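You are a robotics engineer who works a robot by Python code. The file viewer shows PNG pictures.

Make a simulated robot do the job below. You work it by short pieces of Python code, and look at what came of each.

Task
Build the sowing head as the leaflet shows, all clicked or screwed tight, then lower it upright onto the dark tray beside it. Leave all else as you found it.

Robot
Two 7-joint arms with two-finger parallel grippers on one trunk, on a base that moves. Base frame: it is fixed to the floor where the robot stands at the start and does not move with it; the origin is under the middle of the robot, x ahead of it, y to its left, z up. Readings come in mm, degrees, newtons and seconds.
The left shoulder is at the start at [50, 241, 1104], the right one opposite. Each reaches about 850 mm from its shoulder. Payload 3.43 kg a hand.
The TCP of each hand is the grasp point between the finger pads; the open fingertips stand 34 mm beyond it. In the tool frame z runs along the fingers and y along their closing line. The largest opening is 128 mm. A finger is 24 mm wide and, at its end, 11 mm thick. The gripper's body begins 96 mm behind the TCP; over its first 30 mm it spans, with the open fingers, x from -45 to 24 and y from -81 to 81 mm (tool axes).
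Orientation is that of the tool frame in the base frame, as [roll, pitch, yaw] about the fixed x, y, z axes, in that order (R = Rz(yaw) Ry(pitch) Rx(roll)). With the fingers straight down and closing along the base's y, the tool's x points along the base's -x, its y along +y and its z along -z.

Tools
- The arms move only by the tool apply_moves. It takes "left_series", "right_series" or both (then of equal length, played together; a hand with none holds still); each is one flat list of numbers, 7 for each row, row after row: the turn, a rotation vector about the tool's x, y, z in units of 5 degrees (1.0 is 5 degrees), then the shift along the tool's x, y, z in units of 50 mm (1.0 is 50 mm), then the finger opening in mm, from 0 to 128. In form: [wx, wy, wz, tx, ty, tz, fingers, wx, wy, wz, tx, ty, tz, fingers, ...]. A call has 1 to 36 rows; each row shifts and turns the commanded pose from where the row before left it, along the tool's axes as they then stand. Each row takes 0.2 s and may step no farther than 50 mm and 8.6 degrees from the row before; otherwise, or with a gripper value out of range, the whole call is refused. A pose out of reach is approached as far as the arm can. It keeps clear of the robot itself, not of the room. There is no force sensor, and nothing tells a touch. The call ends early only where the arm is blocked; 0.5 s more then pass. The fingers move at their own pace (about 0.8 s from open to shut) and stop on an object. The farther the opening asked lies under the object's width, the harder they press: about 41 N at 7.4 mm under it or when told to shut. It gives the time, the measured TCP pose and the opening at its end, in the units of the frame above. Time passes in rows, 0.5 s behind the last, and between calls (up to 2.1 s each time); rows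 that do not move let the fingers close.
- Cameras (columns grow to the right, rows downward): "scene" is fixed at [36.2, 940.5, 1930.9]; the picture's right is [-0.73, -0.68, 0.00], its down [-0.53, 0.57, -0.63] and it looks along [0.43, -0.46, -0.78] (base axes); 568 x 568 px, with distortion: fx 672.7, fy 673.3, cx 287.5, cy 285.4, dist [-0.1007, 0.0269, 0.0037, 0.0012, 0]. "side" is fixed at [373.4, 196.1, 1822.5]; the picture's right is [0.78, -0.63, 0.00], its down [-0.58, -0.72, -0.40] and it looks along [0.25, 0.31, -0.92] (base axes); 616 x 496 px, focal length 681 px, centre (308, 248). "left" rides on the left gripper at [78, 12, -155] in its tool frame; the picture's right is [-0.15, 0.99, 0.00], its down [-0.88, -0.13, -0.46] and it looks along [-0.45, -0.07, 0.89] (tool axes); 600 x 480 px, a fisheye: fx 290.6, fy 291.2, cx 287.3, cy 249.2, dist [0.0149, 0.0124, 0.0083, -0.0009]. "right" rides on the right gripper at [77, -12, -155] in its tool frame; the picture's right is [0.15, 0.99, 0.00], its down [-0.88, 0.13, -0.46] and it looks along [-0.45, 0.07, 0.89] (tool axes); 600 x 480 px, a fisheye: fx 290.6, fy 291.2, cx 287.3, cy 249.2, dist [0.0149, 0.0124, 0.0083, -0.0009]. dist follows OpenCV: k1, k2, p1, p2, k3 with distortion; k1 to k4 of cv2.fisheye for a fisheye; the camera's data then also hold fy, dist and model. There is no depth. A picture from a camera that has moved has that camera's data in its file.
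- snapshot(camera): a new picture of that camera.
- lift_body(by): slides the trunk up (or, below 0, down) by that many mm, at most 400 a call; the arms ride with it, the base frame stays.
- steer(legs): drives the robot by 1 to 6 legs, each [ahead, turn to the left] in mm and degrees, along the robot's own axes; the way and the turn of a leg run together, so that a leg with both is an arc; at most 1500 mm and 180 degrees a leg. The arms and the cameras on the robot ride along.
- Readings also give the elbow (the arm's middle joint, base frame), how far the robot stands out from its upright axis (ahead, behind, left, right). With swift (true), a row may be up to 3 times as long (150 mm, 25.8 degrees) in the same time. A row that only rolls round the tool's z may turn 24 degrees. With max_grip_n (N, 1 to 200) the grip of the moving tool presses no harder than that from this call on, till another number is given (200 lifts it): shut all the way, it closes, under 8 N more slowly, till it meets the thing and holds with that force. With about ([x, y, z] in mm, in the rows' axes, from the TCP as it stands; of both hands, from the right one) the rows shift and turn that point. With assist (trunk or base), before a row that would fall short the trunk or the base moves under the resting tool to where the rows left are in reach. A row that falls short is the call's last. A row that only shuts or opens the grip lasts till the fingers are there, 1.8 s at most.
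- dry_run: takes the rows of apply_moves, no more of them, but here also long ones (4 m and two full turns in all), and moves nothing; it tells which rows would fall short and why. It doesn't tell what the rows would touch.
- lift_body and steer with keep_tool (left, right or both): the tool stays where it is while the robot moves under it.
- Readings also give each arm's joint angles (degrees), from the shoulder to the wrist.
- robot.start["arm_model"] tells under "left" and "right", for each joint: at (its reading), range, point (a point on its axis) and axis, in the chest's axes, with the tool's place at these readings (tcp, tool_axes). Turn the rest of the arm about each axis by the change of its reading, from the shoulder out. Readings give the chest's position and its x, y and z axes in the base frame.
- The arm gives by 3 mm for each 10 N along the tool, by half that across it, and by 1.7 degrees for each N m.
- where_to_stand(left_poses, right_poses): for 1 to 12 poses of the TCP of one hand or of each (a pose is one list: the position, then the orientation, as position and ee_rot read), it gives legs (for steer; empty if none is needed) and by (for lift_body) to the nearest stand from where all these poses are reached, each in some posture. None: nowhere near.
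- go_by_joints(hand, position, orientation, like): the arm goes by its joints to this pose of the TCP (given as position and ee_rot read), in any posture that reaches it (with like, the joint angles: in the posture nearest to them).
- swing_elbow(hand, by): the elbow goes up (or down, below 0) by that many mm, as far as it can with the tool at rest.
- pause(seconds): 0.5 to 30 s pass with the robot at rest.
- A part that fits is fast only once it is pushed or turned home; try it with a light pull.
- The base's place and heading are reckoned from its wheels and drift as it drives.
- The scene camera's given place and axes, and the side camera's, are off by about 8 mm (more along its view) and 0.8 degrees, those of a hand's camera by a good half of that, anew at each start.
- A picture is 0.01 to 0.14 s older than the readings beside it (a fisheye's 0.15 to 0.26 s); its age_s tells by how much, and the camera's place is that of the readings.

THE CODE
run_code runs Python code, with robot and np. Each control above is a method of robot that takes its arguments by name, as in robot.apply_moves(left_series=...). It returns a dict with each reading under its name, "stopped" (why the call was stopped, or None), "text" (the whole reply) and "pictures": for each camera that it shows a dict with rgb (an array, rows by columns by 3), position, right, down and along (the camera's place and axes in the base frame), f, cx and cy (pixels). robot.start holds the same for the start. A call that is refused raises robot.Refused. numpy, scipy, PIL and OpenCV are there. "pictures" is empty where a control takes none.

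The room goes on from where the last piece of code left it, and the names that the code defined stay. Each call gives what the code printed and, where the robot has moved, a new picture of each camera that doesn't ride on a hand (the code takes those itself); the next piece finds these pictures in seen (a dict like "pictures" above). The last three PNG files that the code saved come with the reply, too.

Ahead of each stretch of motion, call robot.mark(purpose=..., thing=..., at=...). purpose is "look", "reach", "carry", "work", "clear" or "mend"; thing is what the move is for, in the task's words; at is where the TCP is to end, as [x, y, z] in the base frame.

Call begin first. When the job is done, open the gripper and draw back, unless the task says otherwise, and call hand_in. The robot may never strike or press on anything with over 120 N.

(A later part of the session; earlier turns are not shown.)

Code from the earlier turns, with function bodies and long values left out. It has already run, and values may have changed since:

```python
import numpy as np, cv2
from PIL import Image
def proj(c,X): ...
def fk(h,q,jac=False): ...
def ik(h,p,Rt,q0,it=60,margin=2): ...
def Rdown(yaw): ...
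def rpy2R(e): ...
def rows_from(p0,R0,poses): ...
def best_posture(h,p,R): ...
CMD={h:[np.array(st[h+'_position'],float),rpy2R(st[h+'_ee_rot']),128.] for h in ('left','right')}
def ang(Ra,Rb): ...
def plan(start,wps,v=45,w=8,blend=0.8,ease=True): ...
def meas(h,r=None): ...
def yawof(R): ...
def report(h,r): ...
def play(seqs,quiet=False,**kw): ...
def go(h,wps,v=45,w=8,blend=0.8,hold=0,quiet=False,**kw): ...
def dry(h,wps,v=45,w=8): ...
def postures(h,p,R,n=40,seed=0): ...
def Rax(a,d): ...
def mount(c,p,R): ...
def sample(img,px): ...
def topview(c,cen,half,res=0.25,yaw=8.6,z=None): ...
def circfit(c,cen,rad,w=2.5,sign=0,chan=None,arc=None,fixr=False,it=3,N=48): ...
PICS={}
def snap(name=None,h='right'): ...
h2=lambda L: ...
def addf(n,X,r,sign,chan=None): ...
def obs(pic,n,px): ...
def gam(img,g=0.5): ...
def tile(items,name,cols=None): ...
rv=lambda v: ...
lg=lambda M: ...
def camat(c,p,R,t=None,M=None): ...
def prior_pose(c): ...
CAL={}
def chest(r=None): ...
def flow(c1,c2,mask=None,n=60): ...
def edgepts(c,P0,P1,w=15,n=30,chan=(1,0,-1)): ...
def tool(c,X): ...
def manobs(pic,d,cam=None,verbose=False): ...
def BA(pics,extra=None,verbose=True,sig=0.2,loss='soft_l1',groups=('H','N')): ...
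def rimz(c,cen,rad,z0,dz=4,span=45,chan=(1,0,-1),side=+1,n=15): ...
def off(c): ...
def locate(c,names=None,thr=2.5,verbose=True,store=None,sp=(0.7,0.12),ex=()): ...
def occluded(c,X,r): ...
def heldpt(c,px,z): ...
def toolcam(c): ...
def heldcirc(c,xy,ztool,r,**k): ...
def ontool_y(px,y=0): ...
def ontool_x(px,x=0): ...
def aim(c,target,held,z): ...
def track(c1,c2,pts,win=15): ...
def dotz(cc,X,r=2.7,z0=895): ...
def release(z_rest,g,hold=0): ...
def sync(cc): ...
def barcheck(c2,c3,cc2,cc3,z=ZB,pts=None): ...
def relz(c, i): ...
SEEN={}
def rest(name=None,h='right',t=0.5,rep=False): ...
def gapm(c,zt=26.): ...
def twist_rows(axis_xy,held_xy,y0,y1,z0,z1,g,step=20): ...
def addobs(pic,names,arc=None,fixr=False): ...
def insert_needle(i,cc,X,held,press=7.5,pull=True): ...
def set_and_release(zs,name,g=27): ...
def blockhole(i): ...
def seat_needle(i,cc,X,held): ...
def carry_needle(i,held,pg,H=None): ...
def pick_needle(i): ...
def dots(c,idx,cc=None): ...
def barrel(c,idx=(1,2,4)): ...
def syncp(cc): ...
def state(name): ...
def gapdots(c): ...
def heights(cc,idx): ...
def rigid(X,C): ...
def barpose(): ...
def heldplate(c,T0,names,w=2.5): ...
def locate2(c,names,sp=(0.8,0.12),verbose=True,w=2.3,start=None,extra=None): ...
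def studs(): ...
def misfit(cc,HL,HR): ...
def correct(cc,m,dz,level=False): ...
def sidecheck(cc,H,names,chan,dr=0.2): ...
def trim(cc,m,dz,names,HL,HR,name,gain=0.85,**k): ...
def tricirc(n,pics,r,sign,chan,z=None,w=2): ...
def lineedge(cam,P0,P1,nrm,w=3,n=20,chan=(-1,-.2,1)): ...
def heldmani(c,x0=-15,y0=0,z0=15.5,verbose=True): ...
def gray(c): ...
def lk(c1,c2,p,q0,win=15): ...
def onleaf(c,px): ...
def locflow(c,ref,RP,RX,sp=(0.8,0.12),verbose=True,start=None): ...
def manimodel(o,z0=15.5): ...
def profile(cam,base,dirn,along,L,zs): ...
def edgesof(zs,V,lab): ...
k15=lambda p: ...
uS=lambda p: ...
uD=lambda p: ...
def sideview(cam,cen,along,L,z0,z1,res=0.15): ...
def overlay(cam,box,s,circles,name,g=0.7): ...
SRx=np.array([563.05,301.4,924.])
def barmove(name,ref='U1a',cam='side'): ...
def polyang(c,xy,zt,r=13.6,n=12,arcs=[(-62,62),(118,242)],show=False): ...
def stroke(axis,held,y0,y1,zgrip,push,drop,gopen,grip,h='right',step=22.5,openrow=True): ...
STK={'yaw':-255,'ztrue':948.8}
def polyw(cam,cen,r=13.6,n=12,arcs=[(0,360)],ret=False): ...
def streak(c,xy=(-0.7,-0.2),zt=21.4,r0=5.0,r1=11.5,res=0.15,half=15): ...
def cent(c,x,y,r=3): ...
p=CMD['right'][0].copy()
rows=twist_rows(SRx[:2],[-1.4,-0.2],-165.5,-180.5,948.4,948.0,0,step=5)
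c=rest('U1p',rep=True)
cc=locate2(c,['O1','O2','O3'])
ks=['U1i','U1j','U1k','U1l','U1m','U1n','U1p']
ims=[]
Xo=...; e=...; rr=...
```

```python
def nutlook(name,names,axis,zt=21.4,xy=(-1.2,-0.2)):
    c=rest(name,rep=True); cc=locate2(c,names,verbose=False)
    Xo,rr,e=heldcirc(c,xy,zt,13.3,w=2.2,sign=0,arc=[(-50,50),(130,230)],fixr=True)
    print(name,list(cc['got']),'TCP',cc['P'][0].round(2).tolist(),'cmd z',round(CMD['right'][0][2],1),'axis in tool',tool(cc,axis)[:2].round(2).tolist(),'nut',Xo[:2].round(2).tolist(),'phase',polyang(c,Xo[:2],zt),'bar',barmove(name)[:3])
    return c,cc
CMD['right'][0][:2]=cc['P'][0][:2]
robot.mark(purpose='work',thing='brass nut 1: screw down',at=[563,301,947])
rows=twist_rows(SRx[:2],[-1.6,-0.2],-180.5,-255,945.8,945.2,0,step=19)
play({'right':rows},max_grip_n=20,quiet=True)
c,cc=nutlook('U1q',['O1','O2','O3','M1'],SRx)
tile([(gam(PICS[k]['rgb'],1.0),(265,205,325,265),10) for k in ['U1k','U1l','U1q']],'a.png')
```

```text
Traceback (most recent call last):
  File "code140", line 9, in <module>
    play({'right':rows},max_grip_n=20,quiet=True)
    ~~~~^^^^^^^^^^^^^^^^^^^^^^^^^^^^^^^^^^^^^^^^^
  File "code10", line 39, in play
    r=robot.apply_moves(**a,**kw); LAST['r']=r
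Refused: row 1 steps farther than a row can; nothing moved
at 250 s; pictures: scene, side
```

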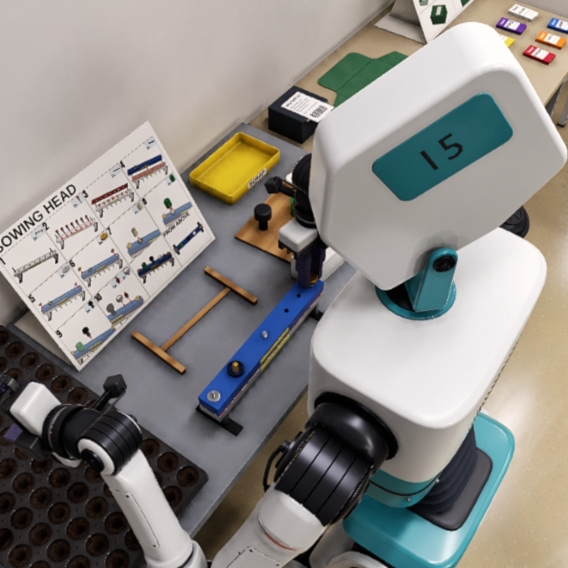

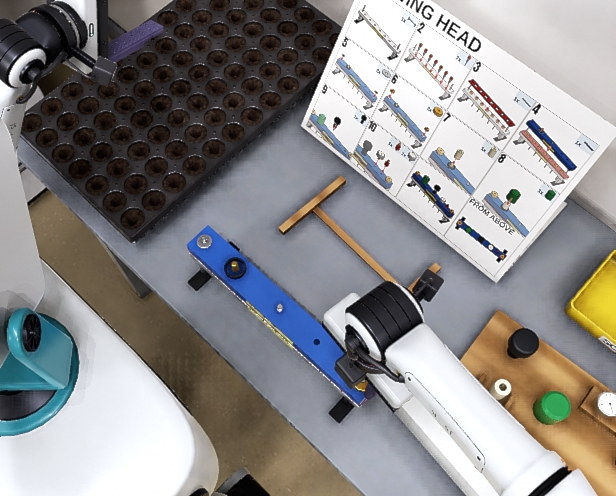

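```python
p,R,g=CMD['right']
rows=[(np.r_[p[:2],945.8],R,0)]+twist_rows(SRx[:2],[-1.6,-0.2],-180.5,-255,945.8,945.2,0,step=19)
play({'right':rows},max_grip_n=20,quiet=True)
c,cc=nutlook('U1q',['O1','O2','O3','M1'],SRx)
tile([(gam(PICS[k]['rgb'],1.0),(265,205,325,265),10) for k in ['U1k','U1l','U1q']],'a.png')
```

```text
right t=251.7 p=[563.6 298.  948.5] err=[ 0.3 -1.8  3.3] rerr=[-0.04, -0.22, 0.0] g=25.2 q=[111, 49, -113, 131, -84, 76, 162] 
U1q ['O1', 'O2', 'O3', 'M1'] TCP [562.76, 298.92, 948.56] cmd z 945.2 axis in tool [-2.36, -0.84] nut [-1.86, -0.08] phase (-9.0, 0.19) bar [([0.1, -0.1], 0.98), ([0.2, -0.1], 0.99), ([-0.2, -0.2], 0.98)]
at 252 s; pictures: scene, side, a.png
```

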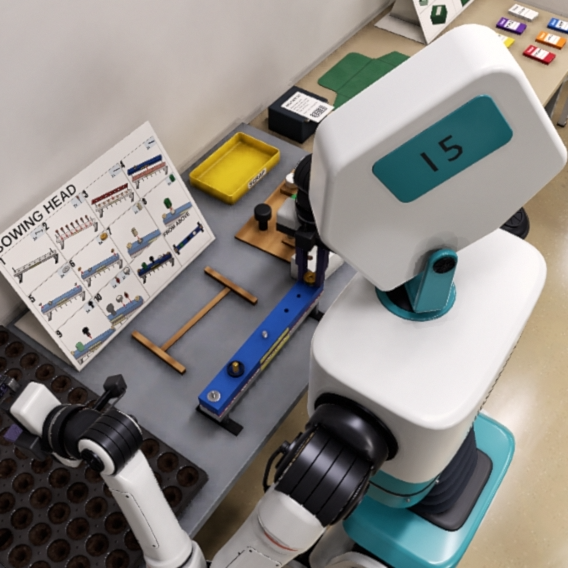

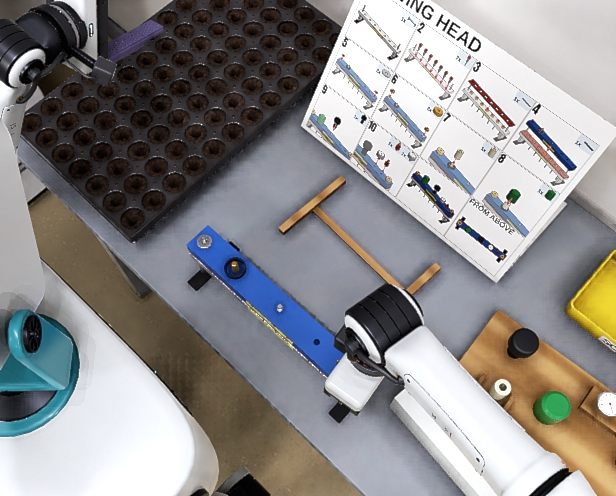

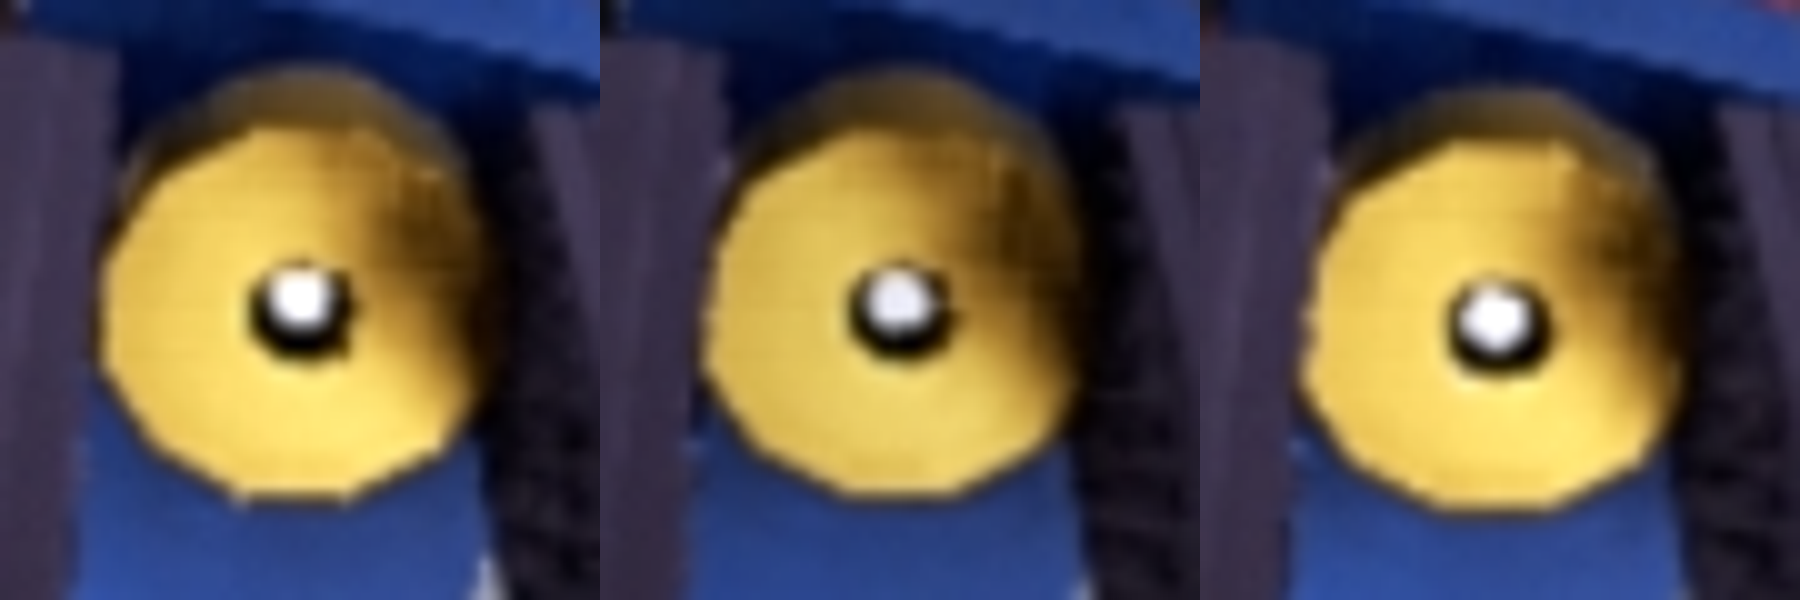

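```python
def studoff(ck,xy=(-1.2,0),zt=21.4):
    Xo,rr,e=heldcirc(ck,xy,zt,13.3,w=2,sign=0,arc=[(-50,50),(130,230)],fixr=True)
    Xh_,rh,eh=heldcirc(ck,Xo[:2],zt,3.3,w=1.2,sign=1,chan=[1,.3,-1.2],fixr=False)
    tv=topview(toolcam(ck),(-Xh_[0],Xh_[1],-zt),6,res=0.05,yaw=0)
    b=tv[...,2].astype(float); pr=b[:,110:130].mean(1); xs=(120-np.arange(240)-.5)*0.05
    j0=np.argmin(np.where((xs>0.8)&(xs<3.3),pr,999)); j1=np.argmax(np.where((xs>-3)&(xs<0.8),pr,-1)); half=(pr[j0]+pr[j1])/2
    edge=np.interp(half,pr[j0:j1+1],xs[j0:j1+1])
    yy,xx=(np.mgrid[:240,:240]-119.5)*0.05; w=np.clip(b-0.6*pr[j1],0,None)*(np.hypot(xx,yy)<3.2)
    cx,cy=(w*xx).sum()/w.sum(),-(w*yy).sum()/w.sum()
    return tv,dict(outer=np.round(Xo[:2],2).tolist(),hole=np.round(Xh_[:2],2).tolist(),edge=round(edge,2),edge_o=round(edge-Xh_[0]+Xo[0],2),cen=(round(cx,2),round(cy,2)),cen_o=round(cy-Xh_[0]+Xo[0],2))
ims=[]
for k in ['U1j','U1k','U1l','U1m','U1n','U1p','U1q']:
    tv,d=studoff(PICS[k]); print(k,d); ims.append(tv)
Image.fromarray(np.hstack(ims)).save('a.png')
# side camera view of the nut through the strokes
sd=CAL['D0']; q=proj(sd,SRx)[0].astype(int)
sc=CAL['S0']; q2=proj(sc,SRx)[0].astype(int)
tile([(SEEN[k]['scene']['rgb'],(q2[0]-20,q2[1]-20,q2[0]+20,q2[1]+20),10) for k in ['U1a','U1h','U1i','U1m','U1p']],'b.png')
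```

```text
U1j {'outer': [-0.87, -0.1], 'hole': [-0.45, -0.21], 'edge': np.float64(0.93), 'edge_o': np.float64(0.5), 'cen': (np.float64(0.21), np.float64(-1.15)), 'cen_o': np.float64(-1.57)}
U1k {'outer': [-0.74, 0.13], 'hole': [-0.25, -0.07], 'edge': np.float64(1.13), 'edge_o': np.float64(0.63), 'cen': (np.float64(0.25), np.float64(-0.88)), 'cen_o': np.float64(-1.37)}
U1l {'outer': [-0.77, -0.05], 'hole': [-0.35, -0.22], 'edge': np.float64(1.13), 'edge_o': np.float64(0.72), 'cen': (np.float64(0.18), np.float64(-0.73)), 'cen_o': np.float64(-1.15)}
U1m {'outer': [-1.29, 0.91], 'hole': [-0.96, 0.88], 'edge': np.float64(1.24), 'edge_o': np.float64(0.91), 'cen': (np.float64(0.1), np.float64(-0.83)), 'cen_o': np.float64(-1.16)}
U1n {'outer': [-1.97, -0.3], 'hole': [-1.71, -0.24], 'edge': np.float64(1.34), 'edge_o': np.float64(1.09), 'cen': (np.float64(0.18), np.float64(-0.9)), 'cen_o': np.float64(-1.15)}
U1p {'outer': [-2.13, -0.15], 'hole': [-1.61, -0.21], 'edge': np.float64(1.57), 'edge_o': np.float64(1.05), 'cen': (np.float64(0.24), np.float64(-0.79)), 'cen_o': np.float64(-1.32)}
U1q {'outer': [-1.86, -0.08], 'hole': [-1.54, -0.15], 'edge': np.float64(1.63), 'edge_o': np.float64(1.31), 'cen': (np.float64(0.27), np.float64(-0.62)), 'cen_o': np.float64(-0.94)}
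at 252 s; pictures: a.png, b.png
```

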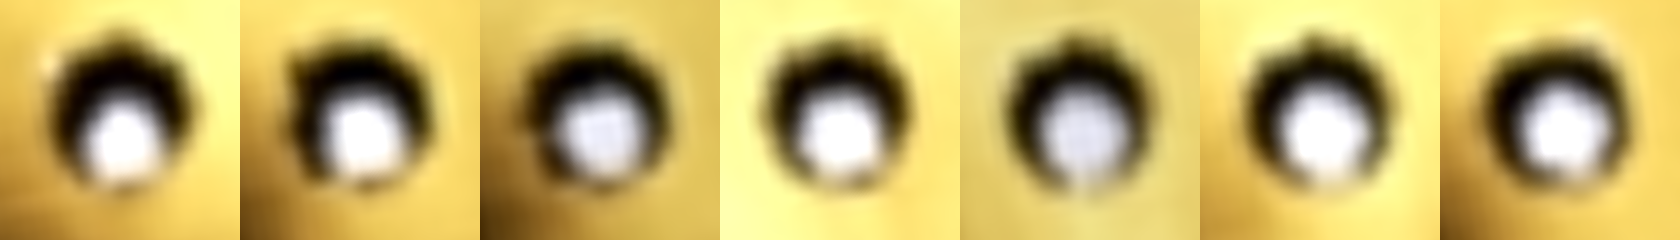

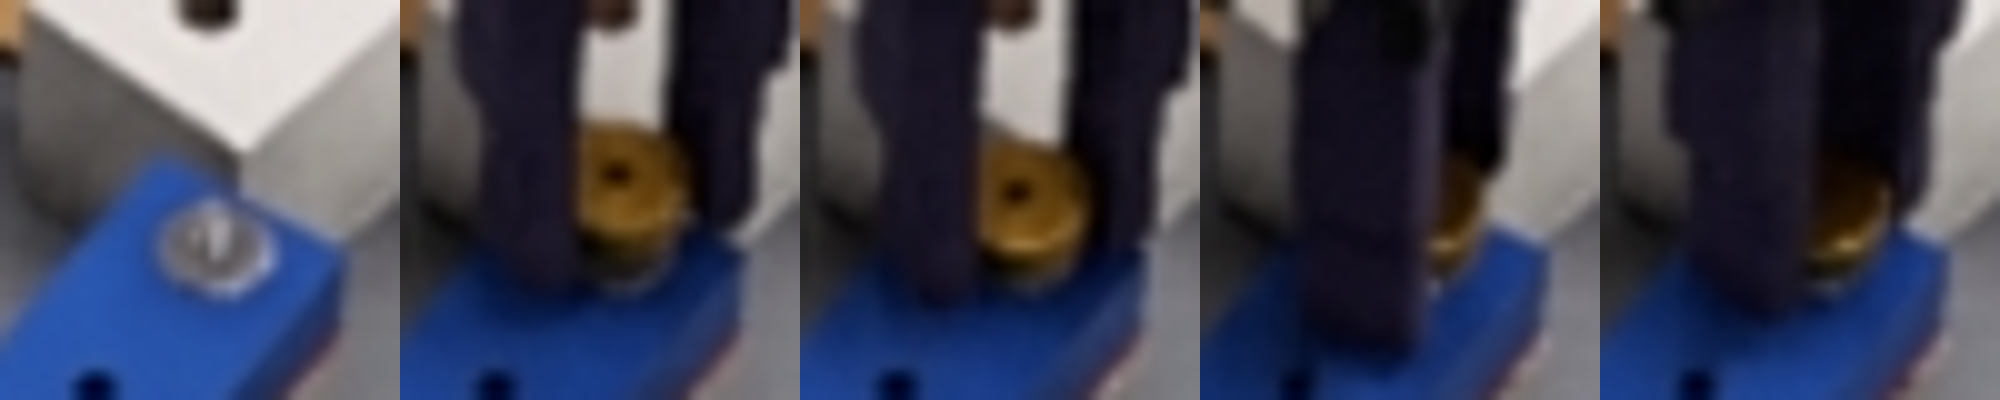

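```python
def stroke(axis,held,y0,y1,zgrip,push,drop,gopen,grip,h='right',step=22.5):
    """let go, wind back to y0, grip, turn clockwise to y1"""
    ycur=STK['yaw']; p,R,g=CMD[h]
    q=twist_rows(axis,held,ycur+1,ycur,zgrip,zgrip,g)[-1][0]
    rows=[(q,R,g),(q,R,gopen)]
    rows+=twist_rows(axis,held,ycur,y0,zgrip,zgrip,gopen,step=23.5)
    rows+=[(rows[-1][0],rows[-1][1],0)]
    rows+=[(rows[-1][0]-[0,0,push],rows[-1][1],0)]
    tw=twist_rows(axis,held,y0,y1,zgrip-push,zgrip-push-drop,0,step=step)
    play({h:rows+tw},max_grip_n=grip,quiet=True); STK['yaw']=y1
STK={'yaw':-255}
CMD['right'][0][:2]=cc['P'][0][:2]
stroke(SRx[:2],[-0.5,-0.1],69,-258,947.5,1.5,0.9,35,16)
c,cc=nutlook('U1r',['O1','O2','O3','M1'],SRx); print(studoff(c)[1])
tile([(gam(PICS[k]['rgb'],1.0),(265,205,325,265),14) for k in ['U1q','U1r']],'a.png')
```

```text
right t=260.6 p=[562.6 302.5 944.8] err=[-0.5  1.6 -0.3] rerr=[-0.02, 0.1, -0.3] g=25.4 q=[110, 48, -112, 131, -85, 76, 166] 
U1r ['O1', 'O2', 'O3', 'M1'] TCP [562.26, 303.04, 945.22] cmd z 945.1 axis in tool [1.78, -0.48] nut [0.97, 0.23] phase (9.1, 0.18) bar [([0.1, -0.1], 0.98), ([0.1, -0.1], 0.99), ([-0.3, -0.1], 0.98)]
{'outer': [0.97, 0.23], 'hole': [1.16, 0.13], 'edge': np.float64(1.55), 'edge_o': np.float64(1.36), 'cen': (np.float64(0.19), np.float64(-0.48)), 'cen_o': np.float64(-0.67)}
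at 261 s; pictures: scene, side, a.png
```

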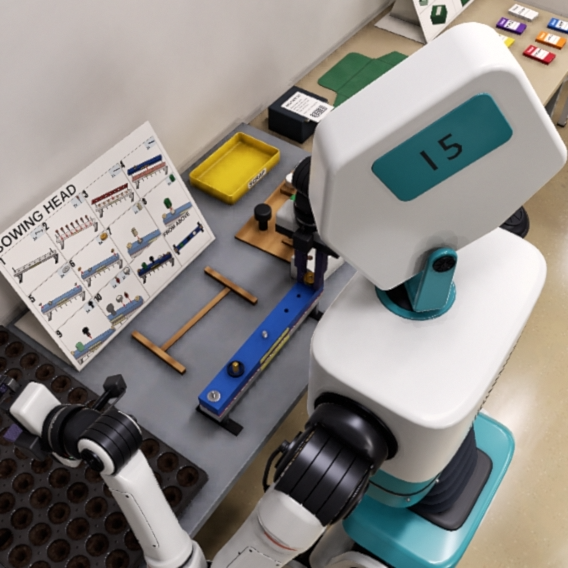

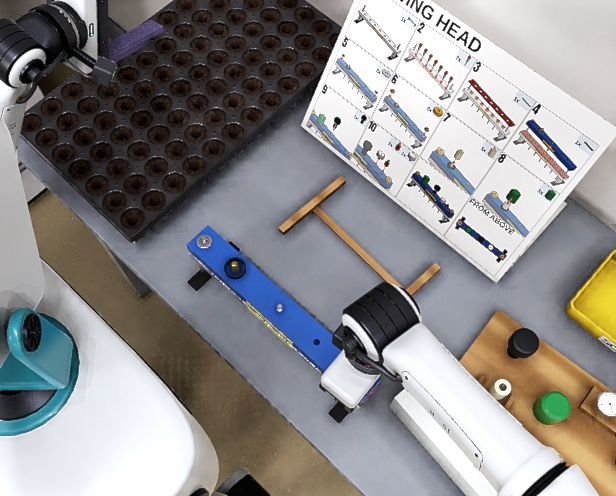

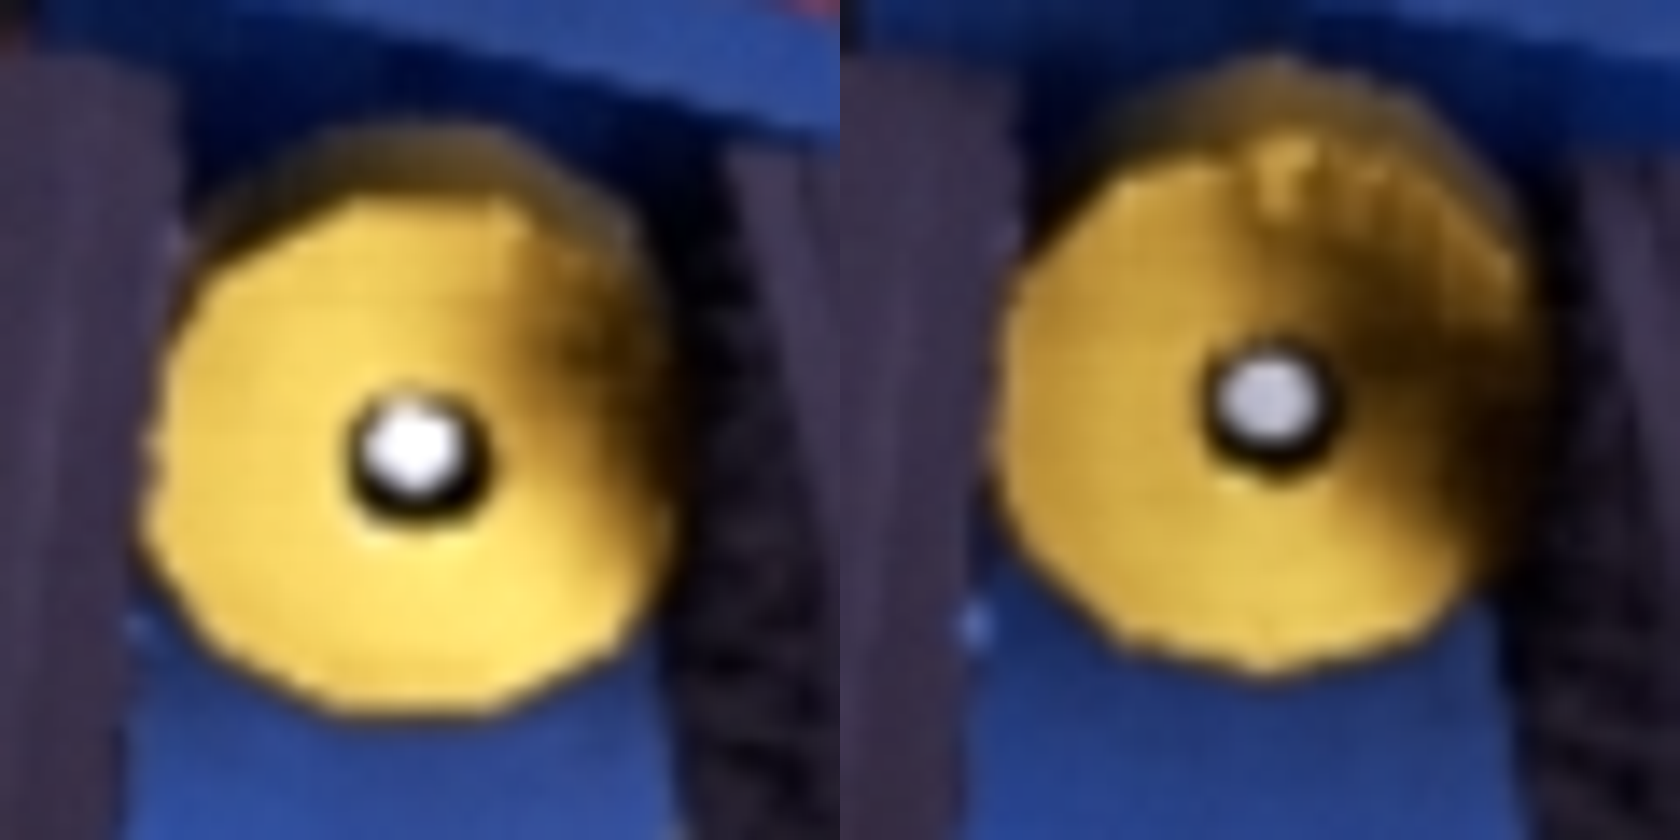

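```python
CMD['right'][0]=cc['P'][0].copy()
STK={'yaw':-258}
robot.mark(purpose='work',thing='brass nut 1: tighten',at=[563,301,947])
stroke(SRx[:2],[0,-0.1],-174,-186,946.8,0.5,0.0,35,200,step=4)
c,cc=nutlook('U1s',['O1','O2','O3'],SRx,xy=(0,0)); print(studoff(c,(0,0))[1])
tile([(gam(PICS[k]['rgb'],1.0),(265,205,325,265),14) for k in ['U1r','U1s']],'a.png')
```

```text
right t=264.6 p=[563.3 300.  946.2] err=[ 0.3 -1.3 -0.1] rerr=[0.13, 0.29, 0.2] g=25.1 q=[108, 50, -110, 131, -85, 78, 93] 
U1s ['O1', 'O2', 'O3'] TCP [563.74, 300.67, 945.78] cmd z 946.3 axis in tool [-0.66, -0.59] nut [-1.99, -0.12] phase (8.9, 0.16) bar [([0.1, -0.0], 0.98), ([0.2, -0.1], 0.99), ([-0.2, -0.2], 0.98)]
{'outer': [-1.99, -0.13], 'hole': [-1.8, -0.04], 'edge': np.float64(1.47), 'edge_o': np.float64(1.28), 'cen': (np.float64(0.14), np.float64(-0.51)), 'cen_o': np.float64(-0.7)}
at 265 s; pictures: scene, side, a.png
```

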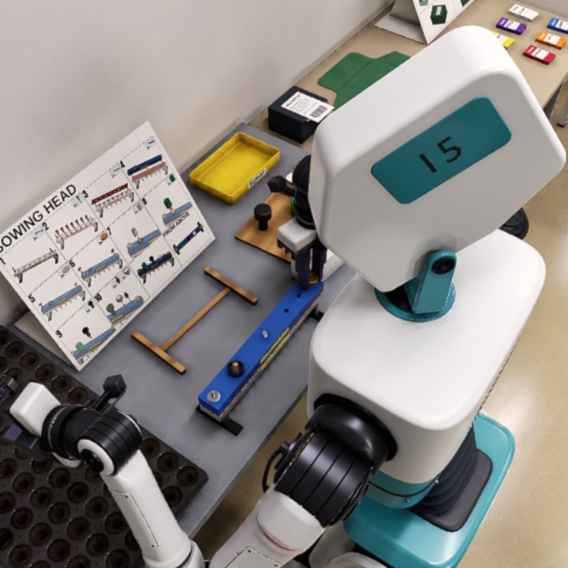

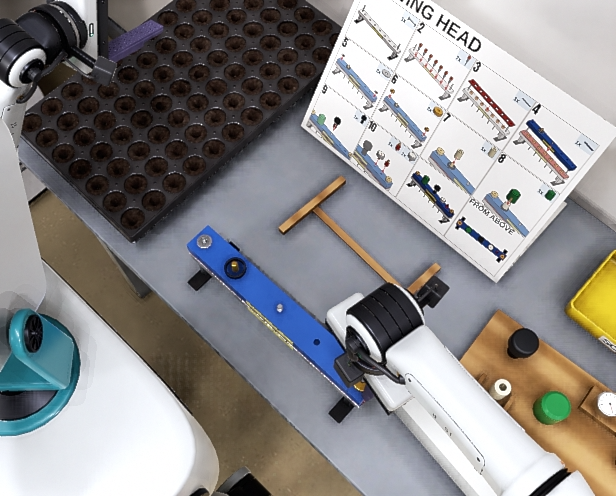

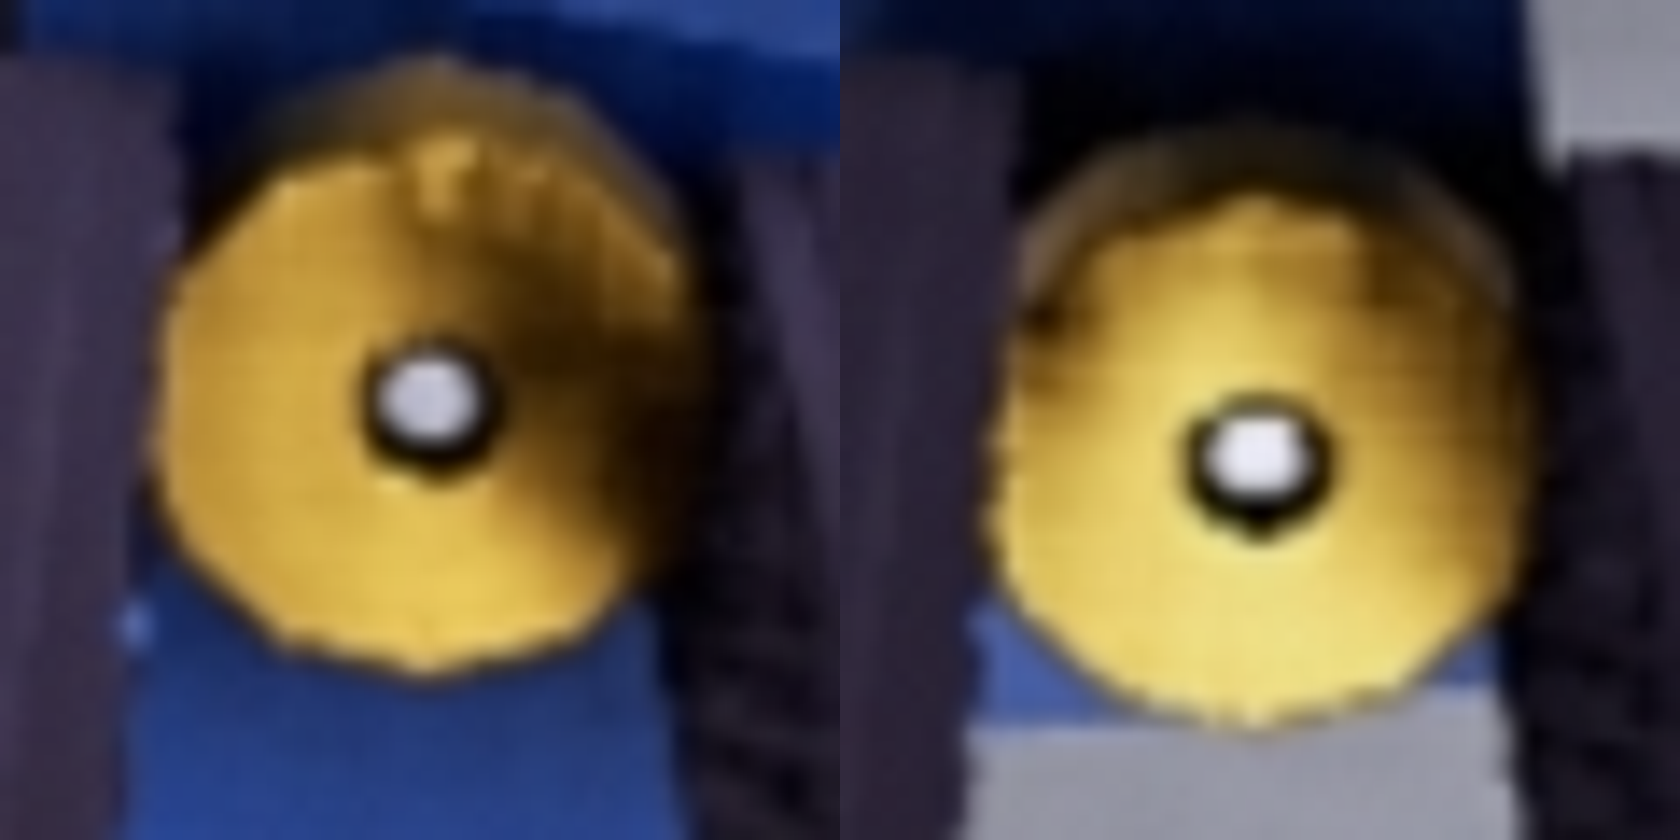

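```python
CMD['right'][0][:2]=cc['P'][0][:2]
robot.mark(purpose='work',thing='brass nut 1: screw down',at=[563,301,945])
p,R,g=CMD['right']
rows=twist_rows(SRx[:2],[-0.7,-0.2],-186,-258,945.6,945.3,0,step=18.1)
play({'right':rows},max_grip_n=16,quiet=True); STK={'yaw':-258}
c,cc=nutlook('U1t',['O1','O2','O3','M1'],SRx,zt=20.0,xy=(-1,0)); print(studoff(c,(-1,0),20.0)[1])
tile([(gam(PICS[k]['rgb'],1.0),(265,205,325,265),14) for k in ['U1s','U1t']],'a.png')
```

```text
right t=266.2 p=[562.9 299.3 946.4] err=[-0.1 -1.4  1.1] rerr=[0.14, -0.17, -0.1] g=25.8 q=[110, 49, -112, 131, -85, 76, 165] 
U1t ['O1', 'O2', 'O3', 'M1'] TCP [562.72, 299.82, 945.86] cmd z 945.3 axis in tool [-1.43, -0.62] nut [-1.13, -0.03] phase (9.9, 0.2) bar [([0.1, -0.1], 0.98), ([0.2, -0.1], 0.99), ([-0.2, -0.2], 0.98)]
{'outer': [-1.13, -0.03], 'hole': [-0.99, -0.09], 'edge': np.float64(1.65), 'edge_o': np.float64(1.51), 'cen': (np.float64(0.13), np.float64(-0.36)), 'cen_o': np.float64(-0.5)}
at 266 s; pictures: scene, side, a.png
```

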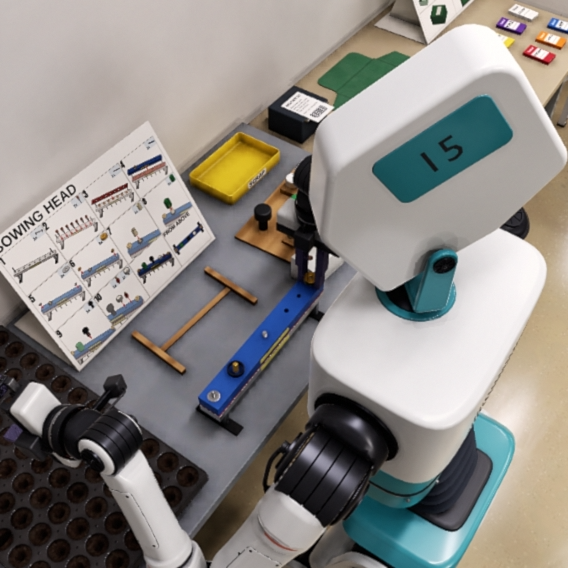

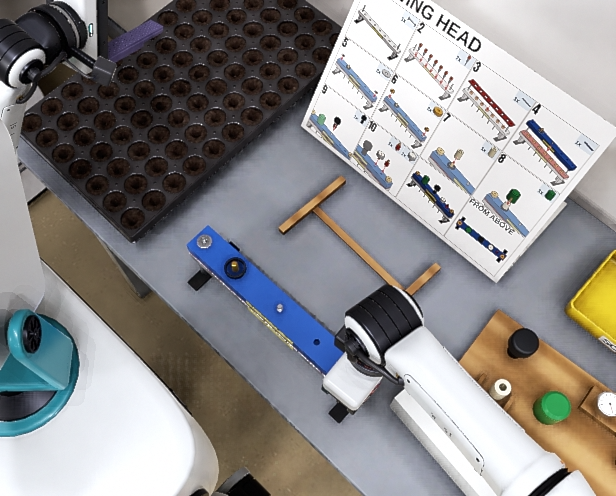

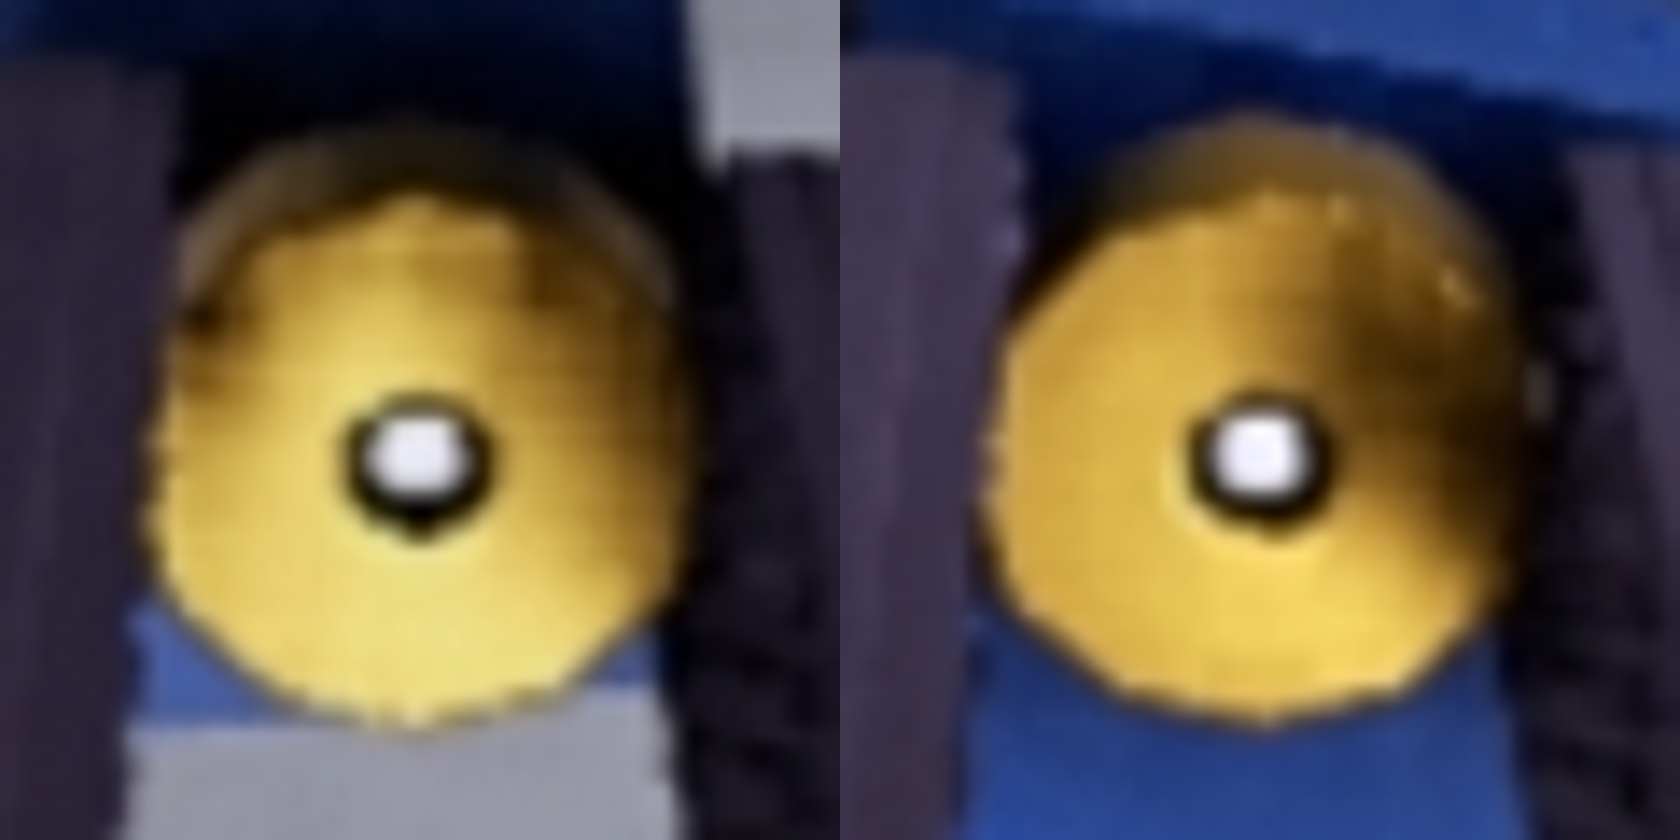

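```python
CMD['right'][0]=cc['P'][0].copy()
stroke(SRx[:2],[-0.3,-0.1],57,-55,946.6,1.0,0.3,35,16)
c,cc=nutlook('U1u',['O2','O3','M1','M2'],SRx,zt=21.0,xy=(-1,0)); print(studoff(c,(-1,0),21.0)[1])
tile([(gam(PICS[k]['rgb'],1.0),(265,205,325,265),14) for k in ['U1t','U1u']],'a.png')
```

```text
right t=273.3 p=[560.8 302.5 943.7] err=[-2.2  0.8 -1.6] rerr=[0.16, 0.11, -0.2] g=26.1 q=[105, 50, -107, 131, -86, 79, -37] 
U1u ['M1', 'M2'] TCP [561.37, 303.49, 944.04] cmd z 945.3 axis in tool [-2.72, 0.18] nut [-4.14, -0.55] phase (11.7, 0.19) bar [([0.2, -0.2], 0.96), ([0.4, -0.1], 0.99), ([-0.2, -0.2], 0.98)]
{'outer': [-4.3, 0.84], 'hole': [-4.1, -0.04], 'edge': np.float64(1.52), 'edge_o': np.float64(1.32), 'cen': (np.float64(-0.04), np.float64(-0.4)), 'cen_o': np.float64(-0.6)}
at 273 s; pictures: scene, side, a.png
```

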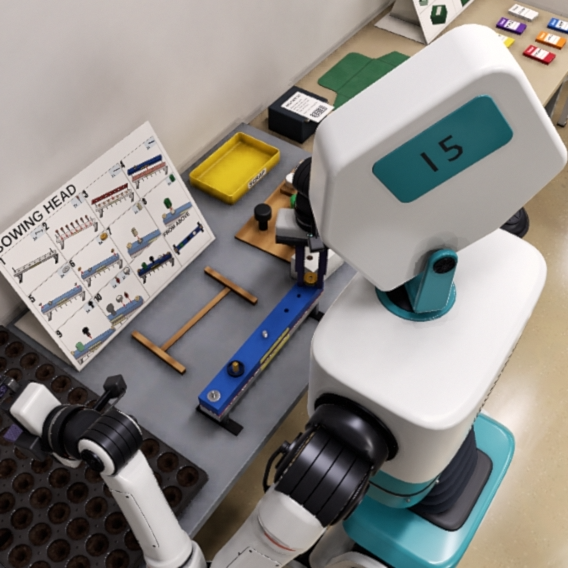

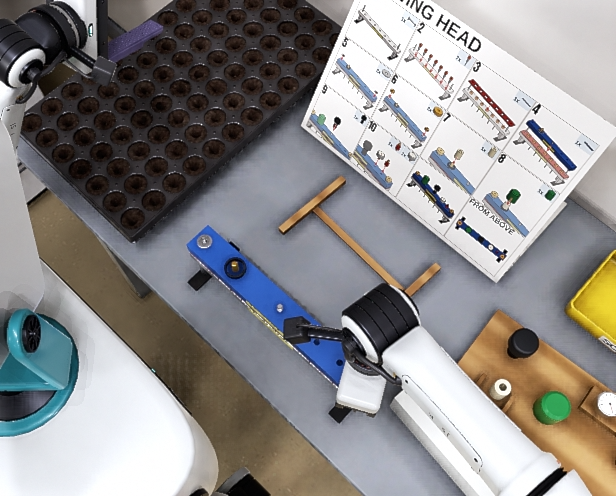

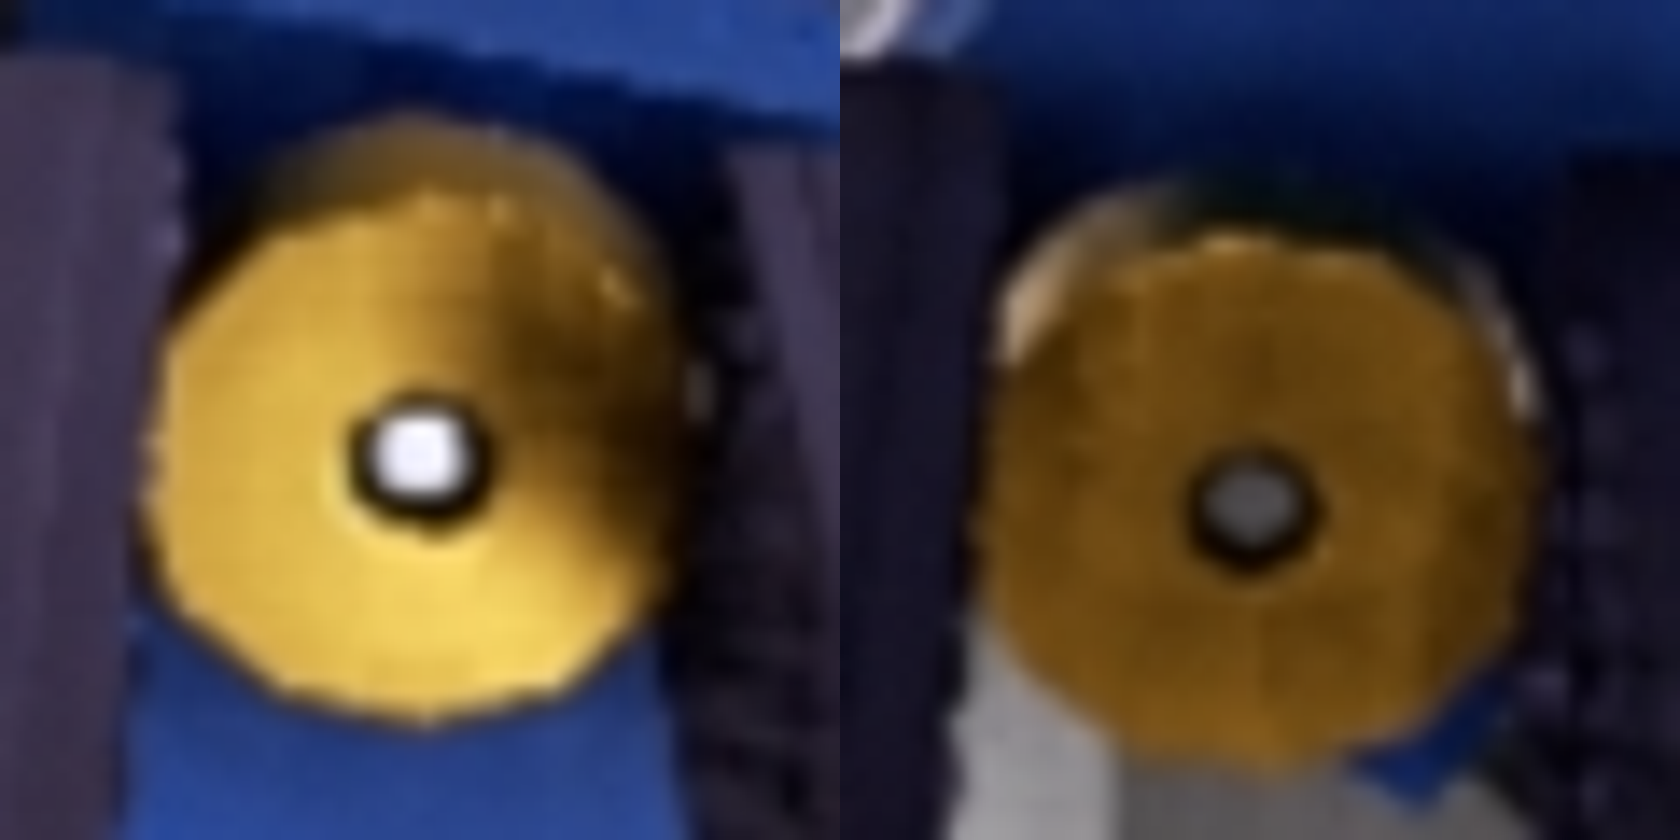

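```python
CMD['right'][0]=cc['P'][0].copy()
robot.mark(purpose='work',thing='brass nut 1: tighten',at=[562,303,944])
p,R,g=CMD['right']
rows=[(p,R,0),(p,R,0)]+twist_rows(SRx[:2],[-2.7,0.1],-55,-67,944.3,944.3,0,step=4)
play({'right':rows},max_grip_n=200,quiet=True); STK={'yaw':-67}
c,cc=nutlook('U1v',['O2','O3','M1','M2'],SRx,zt=19.0,xy=(-3,0)); print(studoff(c,(-3,0),19.0)[1])
tile([(gam(PICS[k]['rgb'],0.8),(265,205,325,265),14) for k in ['U1u','U1v']],'a.png')
```

```text
right t=275.2 p=[561.3 302.6 943.7] err=[-0.6 -1.2 -0.6] rerr=[0.28, 0.12, 0.3] g=25.6 q=[105, 50, -107, 131, -86, 79, -26] 
U1v ['O2', 'M1', 'M2'] TCP [561.83, 303.67, 943.96] cmd z 944.3 axis in tool [-2.68, 0.22] nut [-3.18, 0.1] phase (11.8, 0.19) bar [([0.1, -0.3], 0.9), ([0.6, -0.1], 0.97), ([-0.1, -0.3], 0.98)]
{'outer': [-3.18, 0.09], 'hole': [-3.09, -0.23], 'edge': np.float64(1.49), 'edge_o': np.float64(1.4), 'cen': (np.float64(-0.06), np.float64(-0.4)), 'cen_o': np.float64(-0.49)}
at 275 s; pictures: scene, side, a.png
```

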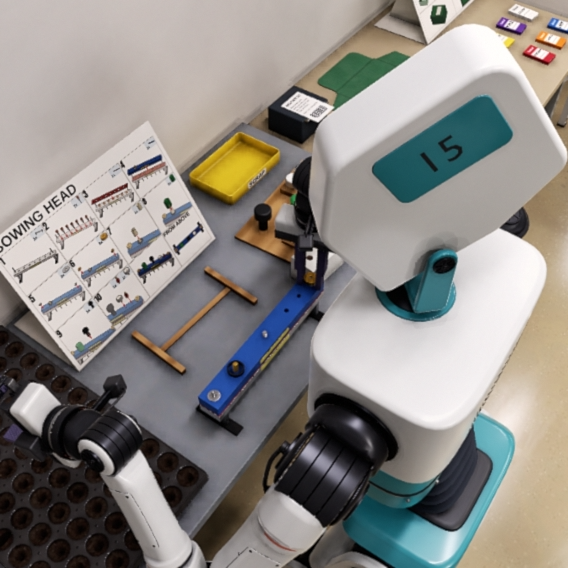

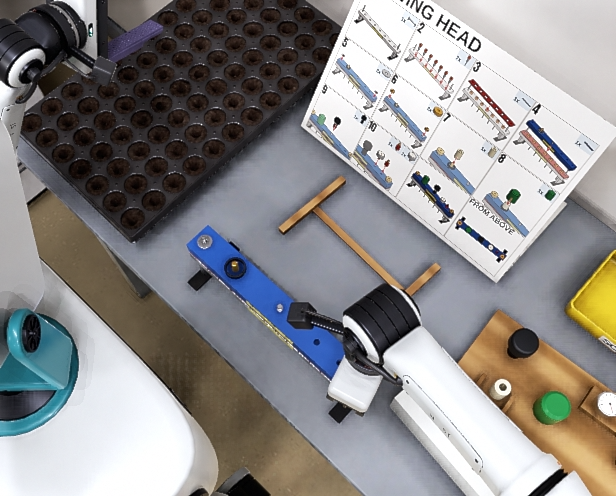

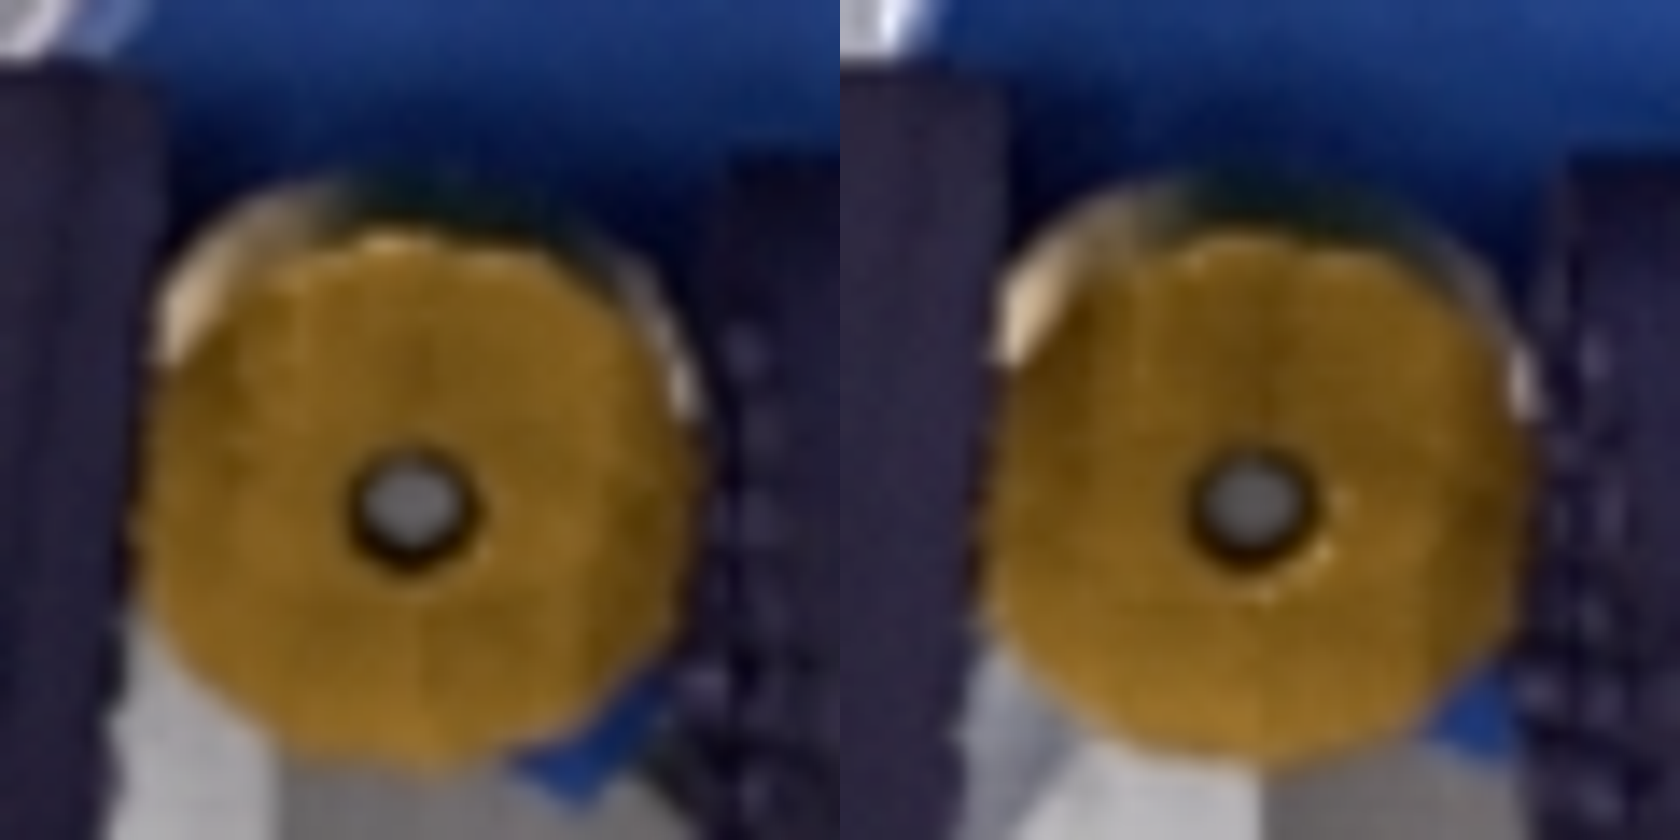

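```python
CMD['right'][0]=cc['P'][0].copy()
rows=twist_rows(SRx[:2],[-2.7,0.2],-67,-77,944.3,944.3,0,step=3.4)
play({'right':rows},max_grip_n=200,quiet=True); STK={'yaw':-77}
c,cc=nutlook('U1w',['O2','O3','M1','M2'],SRx,zt=19.0,xy=(-3,0)); print(studoff(c,(-3,0),19.0)[1], yawof(cc['P'][1]))
tile([(gam(PICS[k]['rgb'],0.8),(265,205,325,265),14) for k in ['U1v','U1w']],'a.png')
```

```text
right t=276.9 p=[561.7 303.5 944.6] err=[-0.5 -0.5  0.3] rerr=[0.46, 0.21, -0.1] g=25.4 q=[105, 50, -108, 131, -86, 79, -15] 
U1w ['O2', 'M1', 'M2'] TCP [562.42, 303.66, 944.08] cmd z 944.3 axis in tool [-2.53, 0.15] nut [-2.67, -0.07] phase (12.5, 0.12) bar [([0.2, -0.6], 0.89), ([0.6, -0.0], 0.97), ([-0.1, -0.3], 0.96)]
{'outer': [-2.67, -0.08], 'hole': [-2.95, -0.31], 'edge': np.float64(1.36), 'edge_o': np.float64(1.65), 'cen': (np.float64(-0.19), np.float64(-0.38)), 'cen_o': np.float64(-0.1)} -77.12406846400435
at 277 s; pictures: scene, side, a.png
```

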